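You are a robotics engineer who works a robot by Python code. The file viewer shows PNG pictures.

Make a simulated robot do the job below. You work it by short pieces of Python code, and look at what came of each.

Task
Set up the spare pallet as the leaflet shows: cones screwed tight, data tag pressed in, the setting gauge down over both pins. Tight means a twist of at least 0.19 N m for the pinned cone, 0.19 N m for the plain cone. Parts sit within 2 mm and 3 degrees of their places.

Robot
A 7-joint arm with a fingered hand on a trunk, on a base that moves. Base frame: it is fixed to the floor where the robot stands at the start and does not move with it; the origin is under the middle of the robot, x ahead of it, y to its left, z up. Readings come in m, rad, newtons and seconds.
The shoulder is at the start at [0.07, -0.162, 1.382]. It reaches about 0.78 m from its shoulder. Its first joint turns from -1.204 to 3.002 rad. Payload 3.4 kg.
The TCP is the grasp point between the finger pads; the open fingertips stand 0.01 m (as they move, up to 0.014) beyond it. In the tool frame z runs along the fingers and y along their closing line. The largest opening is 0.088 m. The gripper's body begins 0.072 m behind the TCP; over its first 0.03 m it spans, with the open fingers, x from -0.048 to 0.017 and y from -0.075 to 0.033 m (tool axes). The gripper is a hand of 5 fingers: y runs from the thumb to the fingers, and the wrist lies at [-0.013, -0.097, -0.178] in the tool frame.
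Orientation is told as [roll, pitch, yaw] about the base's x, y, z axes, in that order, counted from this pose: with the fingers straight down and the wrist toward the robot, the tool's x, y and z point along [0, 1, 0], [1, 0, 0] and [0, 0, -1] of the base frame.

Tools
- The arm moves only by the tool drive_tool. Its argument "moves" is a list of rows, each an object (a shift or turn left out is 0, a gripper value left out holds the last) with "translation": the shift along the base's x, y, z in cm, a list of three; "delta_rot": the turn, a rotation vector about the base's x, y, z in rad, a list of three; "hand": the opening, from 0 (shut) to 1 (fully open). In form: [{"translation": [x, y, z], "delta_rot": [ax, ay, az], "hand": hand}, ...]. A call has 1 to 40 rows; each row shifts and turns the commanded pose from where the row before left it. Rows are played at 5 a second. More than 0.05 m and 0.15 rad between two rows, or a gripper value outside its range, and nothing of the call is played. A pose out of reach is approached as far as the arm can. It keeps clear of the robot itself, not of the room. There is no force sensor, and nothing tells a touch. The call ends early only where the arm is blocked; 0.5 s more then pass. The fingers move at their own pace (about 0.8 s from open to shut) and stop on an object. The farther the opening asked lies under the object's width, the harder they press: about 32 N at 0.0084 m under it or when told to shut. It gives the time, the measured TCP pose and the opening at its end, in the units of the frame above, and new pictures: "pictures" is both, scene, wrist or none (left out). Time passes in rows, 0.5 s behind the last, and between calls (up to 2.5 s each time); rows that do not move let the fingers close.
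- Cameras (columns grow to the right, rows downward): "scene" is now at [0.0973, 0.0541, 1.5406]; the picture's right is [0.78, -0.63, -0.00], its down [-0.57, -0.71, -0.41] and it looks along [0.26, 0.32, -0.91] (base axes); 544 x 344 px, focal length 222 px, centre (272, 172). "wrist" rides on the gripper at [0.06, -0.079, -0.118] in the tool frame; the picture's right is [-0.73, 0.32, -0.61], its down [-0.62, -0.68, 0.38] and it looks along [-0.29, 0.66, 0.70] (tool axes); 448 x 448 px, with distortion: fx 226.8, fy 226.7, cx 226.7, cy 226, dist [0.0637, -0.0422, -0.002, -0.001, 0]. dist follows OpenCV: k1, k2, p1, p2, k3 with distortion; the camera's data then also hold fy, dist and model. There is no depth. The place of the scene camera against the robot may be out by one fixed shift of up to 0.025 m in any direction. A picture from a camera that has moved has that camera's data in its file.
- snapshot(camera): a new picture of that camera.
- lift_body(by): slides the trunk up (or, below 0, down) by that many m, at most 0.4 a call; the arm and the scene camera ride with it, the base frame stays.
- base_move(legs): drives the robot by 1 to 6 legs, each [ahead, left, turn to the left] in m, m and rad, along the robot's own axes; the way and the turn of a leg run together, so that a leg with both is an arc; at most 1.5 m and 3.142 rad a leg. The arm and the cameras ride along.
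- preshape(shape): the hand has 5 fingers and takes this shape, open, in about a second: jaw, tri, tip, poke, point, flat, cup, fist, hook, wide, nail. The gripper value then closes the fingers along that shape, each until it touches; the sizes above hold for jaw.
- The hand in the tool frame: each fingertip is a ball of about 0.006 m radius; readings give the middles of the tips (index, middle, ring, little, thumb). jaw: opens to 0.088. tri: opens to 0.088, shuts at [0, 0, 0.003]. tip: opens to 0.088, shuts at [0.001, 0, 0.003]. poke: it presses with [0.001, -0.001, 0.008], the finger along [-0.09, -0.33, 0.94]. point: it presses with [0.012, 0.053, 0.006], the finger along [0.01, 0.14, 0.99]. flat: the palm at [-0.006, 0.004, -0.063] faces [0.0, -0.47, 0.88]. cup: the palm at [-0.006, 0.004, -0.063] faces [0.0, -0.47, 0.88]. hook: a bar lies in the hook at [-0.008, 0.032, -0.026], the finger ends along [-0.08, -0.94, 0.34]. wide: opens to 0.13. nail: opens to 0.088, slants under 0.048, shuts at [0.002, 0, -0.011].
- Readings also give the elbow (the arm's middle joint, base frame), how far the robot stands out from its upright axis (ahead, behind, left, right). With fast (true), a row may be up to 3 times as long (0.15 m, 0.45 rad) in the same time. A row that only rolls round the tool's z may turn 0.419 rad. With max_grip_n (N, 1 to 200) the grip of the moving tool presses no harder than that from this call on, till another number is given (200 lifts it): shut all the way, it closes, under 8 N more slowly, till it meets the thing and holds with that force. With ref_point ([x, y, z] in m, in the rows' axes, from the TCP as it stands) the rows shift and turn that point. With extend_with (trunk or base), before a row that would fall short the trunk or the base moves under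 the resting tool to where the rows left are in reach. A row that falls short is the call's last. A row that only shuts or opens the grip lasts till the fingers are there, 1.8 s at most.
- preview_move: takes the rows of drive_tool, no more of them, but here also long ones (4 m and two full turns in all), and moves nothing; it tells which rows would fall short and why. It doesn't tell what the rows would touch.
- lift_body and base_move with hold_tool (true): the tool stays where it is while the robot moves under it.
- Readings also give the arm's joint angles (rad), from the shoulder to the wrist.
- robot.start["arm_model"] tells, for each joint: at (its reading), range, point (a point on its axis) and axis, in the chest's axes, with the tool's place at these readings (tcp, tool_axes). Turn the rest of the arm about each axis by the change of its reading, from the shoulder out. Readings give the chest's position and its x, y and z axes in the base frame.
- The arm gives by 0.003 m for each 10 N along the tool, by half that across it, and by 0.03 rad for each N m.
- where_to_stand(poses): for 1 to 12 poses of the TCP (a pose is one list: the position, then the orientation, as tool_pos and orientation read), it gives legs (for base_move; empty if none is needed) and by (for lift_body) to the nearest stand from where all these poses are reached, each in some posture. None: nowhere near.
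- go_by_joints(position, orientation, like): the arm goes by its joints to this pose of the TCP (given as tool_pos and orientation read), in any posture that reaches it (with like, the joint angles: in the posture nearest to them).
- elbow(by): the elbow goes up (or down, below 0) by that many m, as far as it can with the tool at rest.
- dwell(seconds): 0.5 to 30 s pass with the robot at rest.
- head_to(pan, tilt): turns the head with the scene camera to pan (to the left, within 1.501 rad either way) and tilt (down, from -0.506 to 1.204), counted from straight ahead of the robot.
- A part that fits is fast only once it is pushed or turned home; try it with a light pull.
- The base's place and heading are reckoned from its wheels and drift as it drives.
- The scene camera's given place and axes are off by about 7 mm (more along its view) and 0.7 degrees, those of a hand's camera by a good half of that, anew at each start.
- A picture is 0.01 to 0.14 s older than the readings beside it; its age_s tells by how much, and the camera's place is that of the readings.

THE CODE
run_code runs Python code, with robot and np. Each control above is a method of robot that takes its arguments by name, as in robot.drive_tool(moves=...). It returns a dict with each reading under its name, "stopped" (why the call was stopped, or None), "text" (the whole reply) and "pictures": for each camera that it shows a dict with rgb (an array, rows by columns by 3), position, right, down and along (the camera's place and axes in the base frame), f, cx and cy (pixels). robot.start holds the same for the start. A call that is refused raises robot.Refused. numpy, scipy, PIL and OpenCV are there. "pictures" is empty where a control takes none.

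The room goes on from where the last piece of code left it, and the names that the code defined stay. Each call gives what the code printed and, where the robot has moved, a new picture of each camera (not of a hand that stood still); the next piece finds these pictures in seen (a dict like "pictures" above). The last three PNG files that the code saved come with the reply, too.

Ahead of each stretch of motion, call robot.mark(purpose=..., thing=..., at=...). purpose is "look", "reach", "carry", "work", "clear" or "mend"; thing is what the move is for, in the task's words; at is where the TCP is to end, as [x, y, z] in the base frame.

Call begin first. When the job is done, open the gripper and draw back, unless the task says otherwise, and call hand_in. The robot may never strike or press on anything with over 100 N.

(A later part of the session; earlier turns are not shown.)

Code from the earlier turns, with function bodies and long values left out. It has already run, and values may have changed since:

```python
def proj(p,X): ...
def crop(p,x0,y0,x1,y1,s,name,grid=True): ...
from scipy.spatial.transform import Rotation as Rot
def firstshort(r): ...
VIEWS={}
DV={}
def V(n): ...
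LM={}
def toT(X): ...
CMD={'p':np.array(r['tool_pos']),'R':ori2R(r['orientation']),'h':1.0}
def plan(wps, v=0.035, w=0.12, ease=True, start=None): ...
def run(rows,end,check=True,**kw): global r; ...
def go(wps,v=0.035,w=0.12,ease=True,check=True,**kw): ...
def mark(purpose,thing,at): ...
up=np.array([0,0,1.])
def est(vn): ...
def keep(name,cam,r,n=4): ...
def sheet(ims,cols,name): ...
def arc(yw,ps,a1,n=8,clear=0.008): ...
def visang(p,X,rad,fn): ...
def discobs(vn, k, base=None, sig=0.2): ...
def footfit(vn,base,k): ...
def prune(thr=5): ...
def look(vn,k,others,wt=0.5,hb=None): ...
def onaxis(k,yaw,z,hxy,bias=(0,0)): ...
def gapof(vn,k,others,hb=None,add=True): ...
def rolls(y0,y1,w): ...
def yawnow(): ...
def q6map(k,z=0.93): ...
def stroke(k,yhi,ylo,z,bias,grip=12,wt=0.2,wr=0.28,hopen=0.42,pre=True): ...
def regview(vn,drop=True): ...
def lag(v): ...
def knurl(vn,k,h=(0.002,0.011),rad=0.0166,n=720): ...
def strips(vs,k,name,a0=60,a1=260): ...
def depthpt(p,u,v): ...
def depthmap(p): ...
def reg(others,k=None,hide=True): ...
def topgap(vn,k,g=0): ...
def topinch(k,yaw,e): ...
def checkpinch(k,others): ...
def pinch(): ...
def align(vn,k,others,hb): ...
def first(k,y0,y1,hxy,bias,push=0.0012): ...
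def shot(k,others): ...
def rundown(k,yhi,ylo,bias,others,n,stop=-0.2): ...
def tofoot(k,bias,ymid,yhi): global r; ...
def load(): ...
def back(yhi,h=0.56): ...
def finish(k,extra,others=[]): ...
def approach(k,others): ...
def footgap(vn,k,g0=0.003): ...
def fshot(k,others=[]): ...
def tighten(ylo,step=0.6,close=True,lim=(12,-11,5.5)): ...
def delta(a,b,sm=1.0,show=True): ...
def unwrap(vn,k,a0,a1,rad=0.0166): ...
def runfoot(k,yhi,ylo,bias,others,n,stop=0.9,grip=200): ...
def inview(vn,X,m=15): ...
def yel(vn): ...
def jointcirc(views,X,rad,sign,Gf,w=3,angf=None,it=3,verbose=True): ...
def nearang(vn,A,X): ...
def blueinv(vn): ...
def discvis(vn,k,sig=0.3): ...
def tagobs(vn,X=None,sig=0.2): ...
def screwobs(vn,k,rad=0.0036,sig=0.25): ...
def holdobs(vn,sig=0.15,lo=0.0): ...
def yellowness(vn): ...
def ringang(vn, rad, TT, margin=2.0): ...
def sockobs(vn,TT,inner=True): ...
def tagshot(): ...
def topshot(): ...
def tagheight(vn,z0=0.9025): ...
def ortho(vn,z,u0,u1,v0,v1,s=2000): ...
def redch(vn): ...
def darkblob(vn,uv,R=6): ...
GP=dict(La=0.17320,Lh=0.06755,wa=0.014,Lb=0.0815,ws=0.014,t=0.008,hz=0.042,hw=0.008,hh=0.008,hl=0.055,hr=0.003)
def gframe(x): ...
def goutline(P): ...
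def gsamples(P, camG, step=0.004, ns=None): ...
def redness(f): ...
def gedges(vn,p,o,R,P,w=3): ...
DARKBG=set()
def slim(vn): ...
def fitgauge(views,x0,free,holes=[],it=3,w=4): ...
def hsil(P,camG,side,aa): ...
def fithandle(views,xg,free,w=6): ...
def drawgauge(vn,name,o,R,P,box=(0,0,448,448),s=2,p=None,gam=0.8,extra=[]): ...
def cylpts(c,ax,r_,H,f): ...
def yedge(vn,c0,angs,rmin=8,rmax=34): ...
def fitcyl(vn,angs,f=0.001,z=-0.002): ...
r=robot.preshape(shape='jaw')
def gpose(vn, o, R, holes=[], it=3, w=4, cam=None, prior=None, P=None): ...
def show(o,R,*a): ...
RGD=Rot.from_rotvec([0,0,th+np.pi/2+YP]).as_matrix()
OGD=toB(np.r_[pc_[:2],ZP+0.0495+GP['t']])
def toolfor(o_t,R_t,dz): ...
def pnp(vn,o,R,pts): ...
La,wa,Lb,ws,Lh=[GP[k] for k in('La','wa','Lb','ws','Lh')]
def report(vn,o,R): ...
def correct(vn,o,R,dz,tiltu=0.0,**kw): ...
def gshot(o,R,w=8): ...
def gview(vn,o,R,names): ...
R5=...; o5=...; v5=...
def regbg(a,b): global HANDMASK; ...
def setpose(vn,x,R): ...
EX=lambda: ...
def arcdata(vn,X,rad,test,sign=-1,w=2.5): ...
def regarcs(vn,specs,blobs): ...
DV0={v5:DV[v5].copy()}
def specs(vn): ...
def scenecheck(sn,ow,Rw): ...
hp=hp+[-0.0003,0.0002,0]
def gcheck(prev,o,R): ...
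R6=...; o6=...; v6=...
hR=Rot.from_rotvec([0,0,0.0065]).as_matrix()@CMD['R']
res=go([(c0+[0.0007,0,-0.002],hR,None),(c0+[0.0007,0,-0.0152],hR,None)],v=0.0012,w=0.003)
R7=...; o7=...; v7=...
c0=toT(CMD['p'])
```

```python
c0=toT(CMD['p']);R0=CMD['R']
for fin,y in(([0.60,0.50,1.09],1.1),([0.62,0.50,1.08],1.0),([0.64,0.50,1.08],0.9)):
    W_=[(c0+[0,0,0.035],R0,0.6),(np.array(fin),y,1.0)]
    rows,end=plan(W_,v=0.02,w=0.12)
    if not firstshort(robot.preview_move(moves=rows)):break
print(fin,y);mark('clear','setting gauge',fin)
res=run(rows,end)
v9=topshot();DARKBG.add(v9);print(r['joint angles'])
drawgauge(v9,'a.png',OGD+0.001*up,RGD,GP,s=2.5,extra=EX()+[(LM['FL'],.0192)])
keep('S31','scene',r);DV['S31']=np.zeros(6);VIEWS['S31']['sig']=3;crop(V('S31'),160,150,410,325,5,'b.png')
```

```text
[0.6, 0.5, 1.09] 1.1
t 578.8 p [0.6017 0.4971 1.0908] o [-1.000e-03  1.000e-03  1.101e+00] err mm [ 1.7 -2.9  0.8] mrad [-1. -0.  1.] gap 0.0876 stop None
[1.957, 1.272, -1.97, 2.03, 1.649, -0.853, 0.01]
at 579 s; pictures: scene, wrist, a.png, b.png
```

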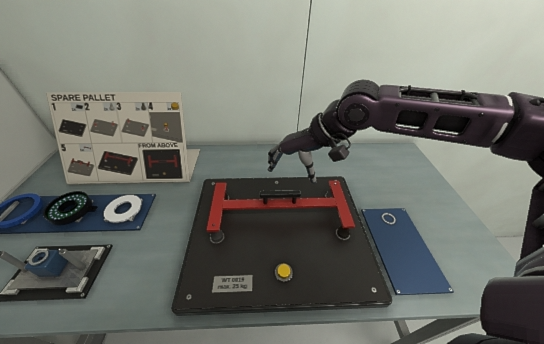

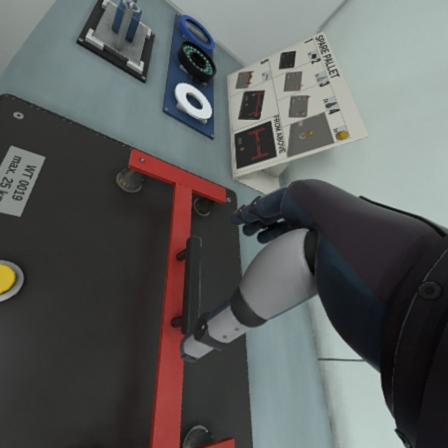

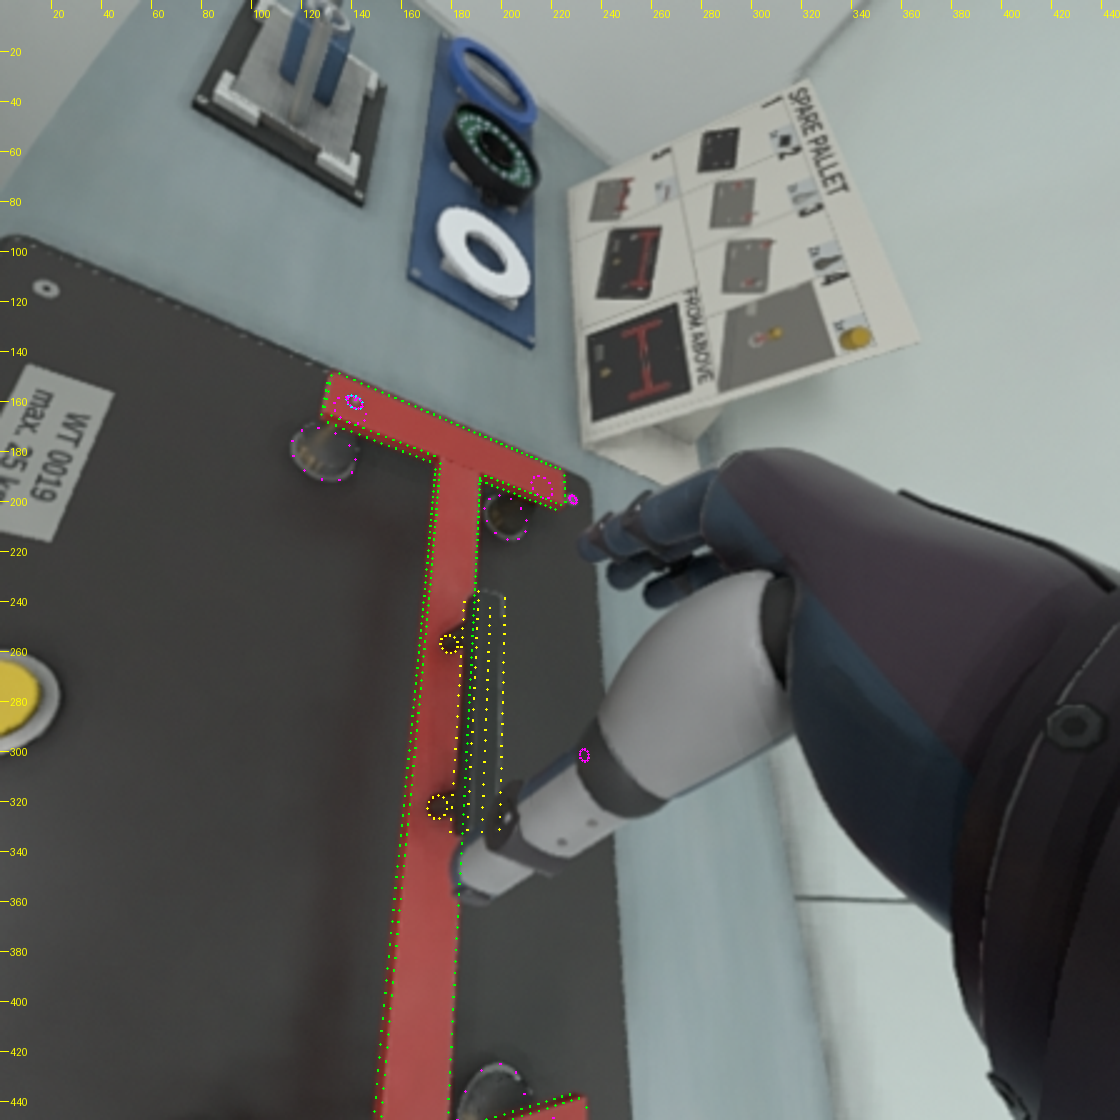

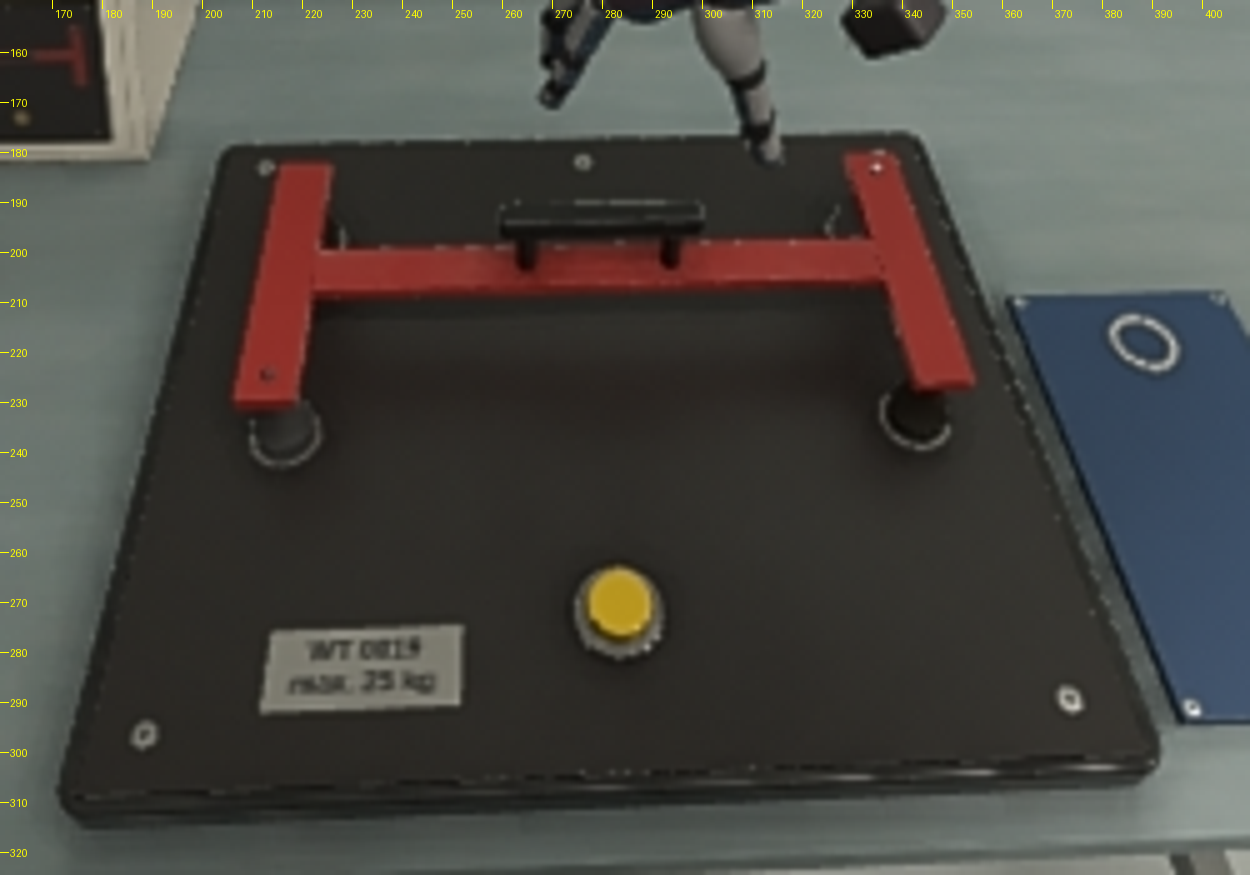

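```python
DV0[v9]=np.zeros(6);p=V(v9);cf=proj(p,LM['FL'])[0];cb=proj(p,LM['BL'])[0];cr=proj(p,LM['BR'])[0]
regarcs(v9,[(LM['FL'],0.0192,lambda u,v:v>cf[1]-3),(LM['BL'],0.0192,lambda u,v:v>cb[1]-2),(LM['BR'],0.0192,lambda u,v:v<cr[1]-4),(LM['sock'],0.0212,lambda u,v:u>3)],['sFL'])
x,Rt=est(v9);print('est-cmd',(toT(x-CMD['p'])*1e3).round(1),lag(v9))
o9,R9,n,rm=gpose(v9,Rt.T@(OGD+0.001*up-x),Rt.T@RGD,w=3,it=4);print(n,rm);ow,Rw=report(v9,o9,R9)
# with the holes held on the pins, only height and tilts free
def pr(on,Rn):
    return np.concatenate([toT(x+Rt@(on+Rn@[s*La,s*Lh,0])-LM[k])[:2]/0.00015 for k,s in(('FL',1),('BR',-1))])
o9,R9,n,rm=gpose(v9,o9,R9,w=2.5,it=2,prior=pr);print(n,rm);ow,Rw=report(v9,o9,R9)
sheet([drawgauge(v9,'a.png',ow,Rw,GP,(112,140,162,195),12),drawgauge(v9,'a.png',ow,Rw,GP,(185,175,240,225),12)],2,'a.png')
```

```text
[(46, 0.17), (36, 0.16), (33, 0.18), (37, 0.19), (2, 0.56), (6, 0.62)]
est-cmd [ 1.3 -1.6  0.9] [-2.4  1.2  1.2]
283 0.12595986506026333
gauge - goal mm [-1.   1.2  2.9] turn mrad (table) [-12.   -7.8  -4.9]
   FL underside - cone top [-0.1  1.5  0.3]
   BR underside - cone top [-1.8  0.8  5.5]
   BL underside - cone top [-0.1  0.8  1.3]
   FR underside - cone top [-1.7  1.6  4.5]
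286 0.12792207576490872
gauge - goal mm [-0.5 -0.   2. ] turn mrad (table) [ 0.5 -2.6  0.2]
   FL underside - cone top [-0.5  0.   1.9]
   BR underside - cone top [-0.4 -0.   2. ]
   BL underside - cone top [-0.5  0.1  2.2]
   FR underside - cone top [-0.4  0.1  1.7]
at 579 s; pictures: a.png
```

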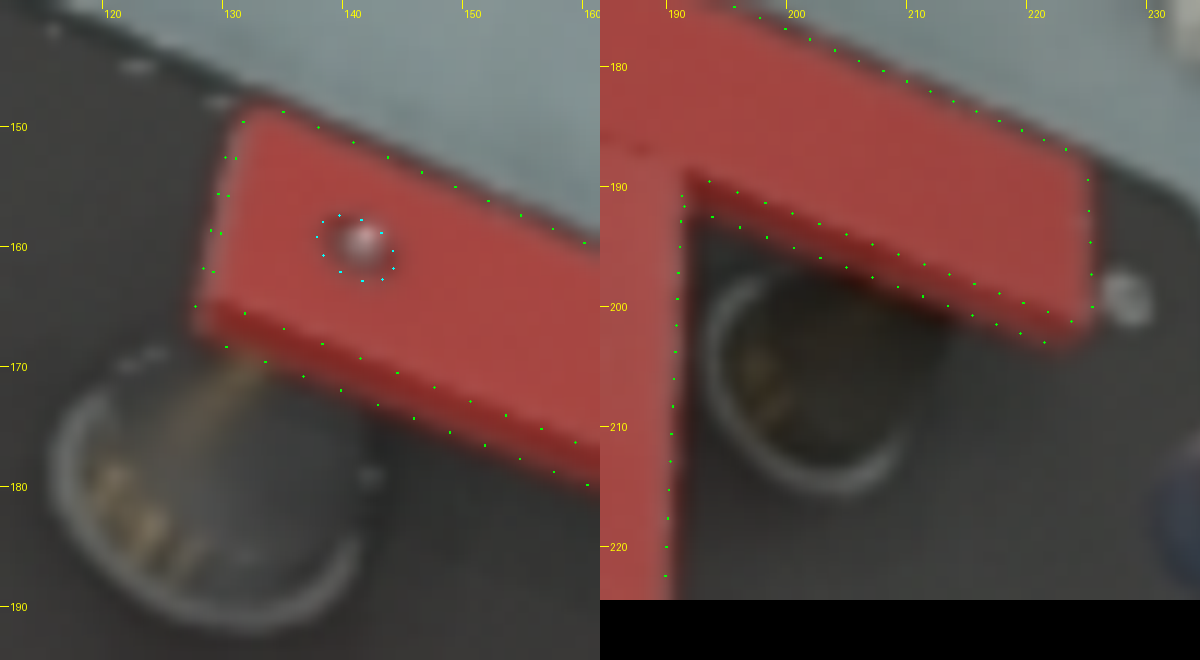

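Request:
hand_in()

```text
Handed in.
```

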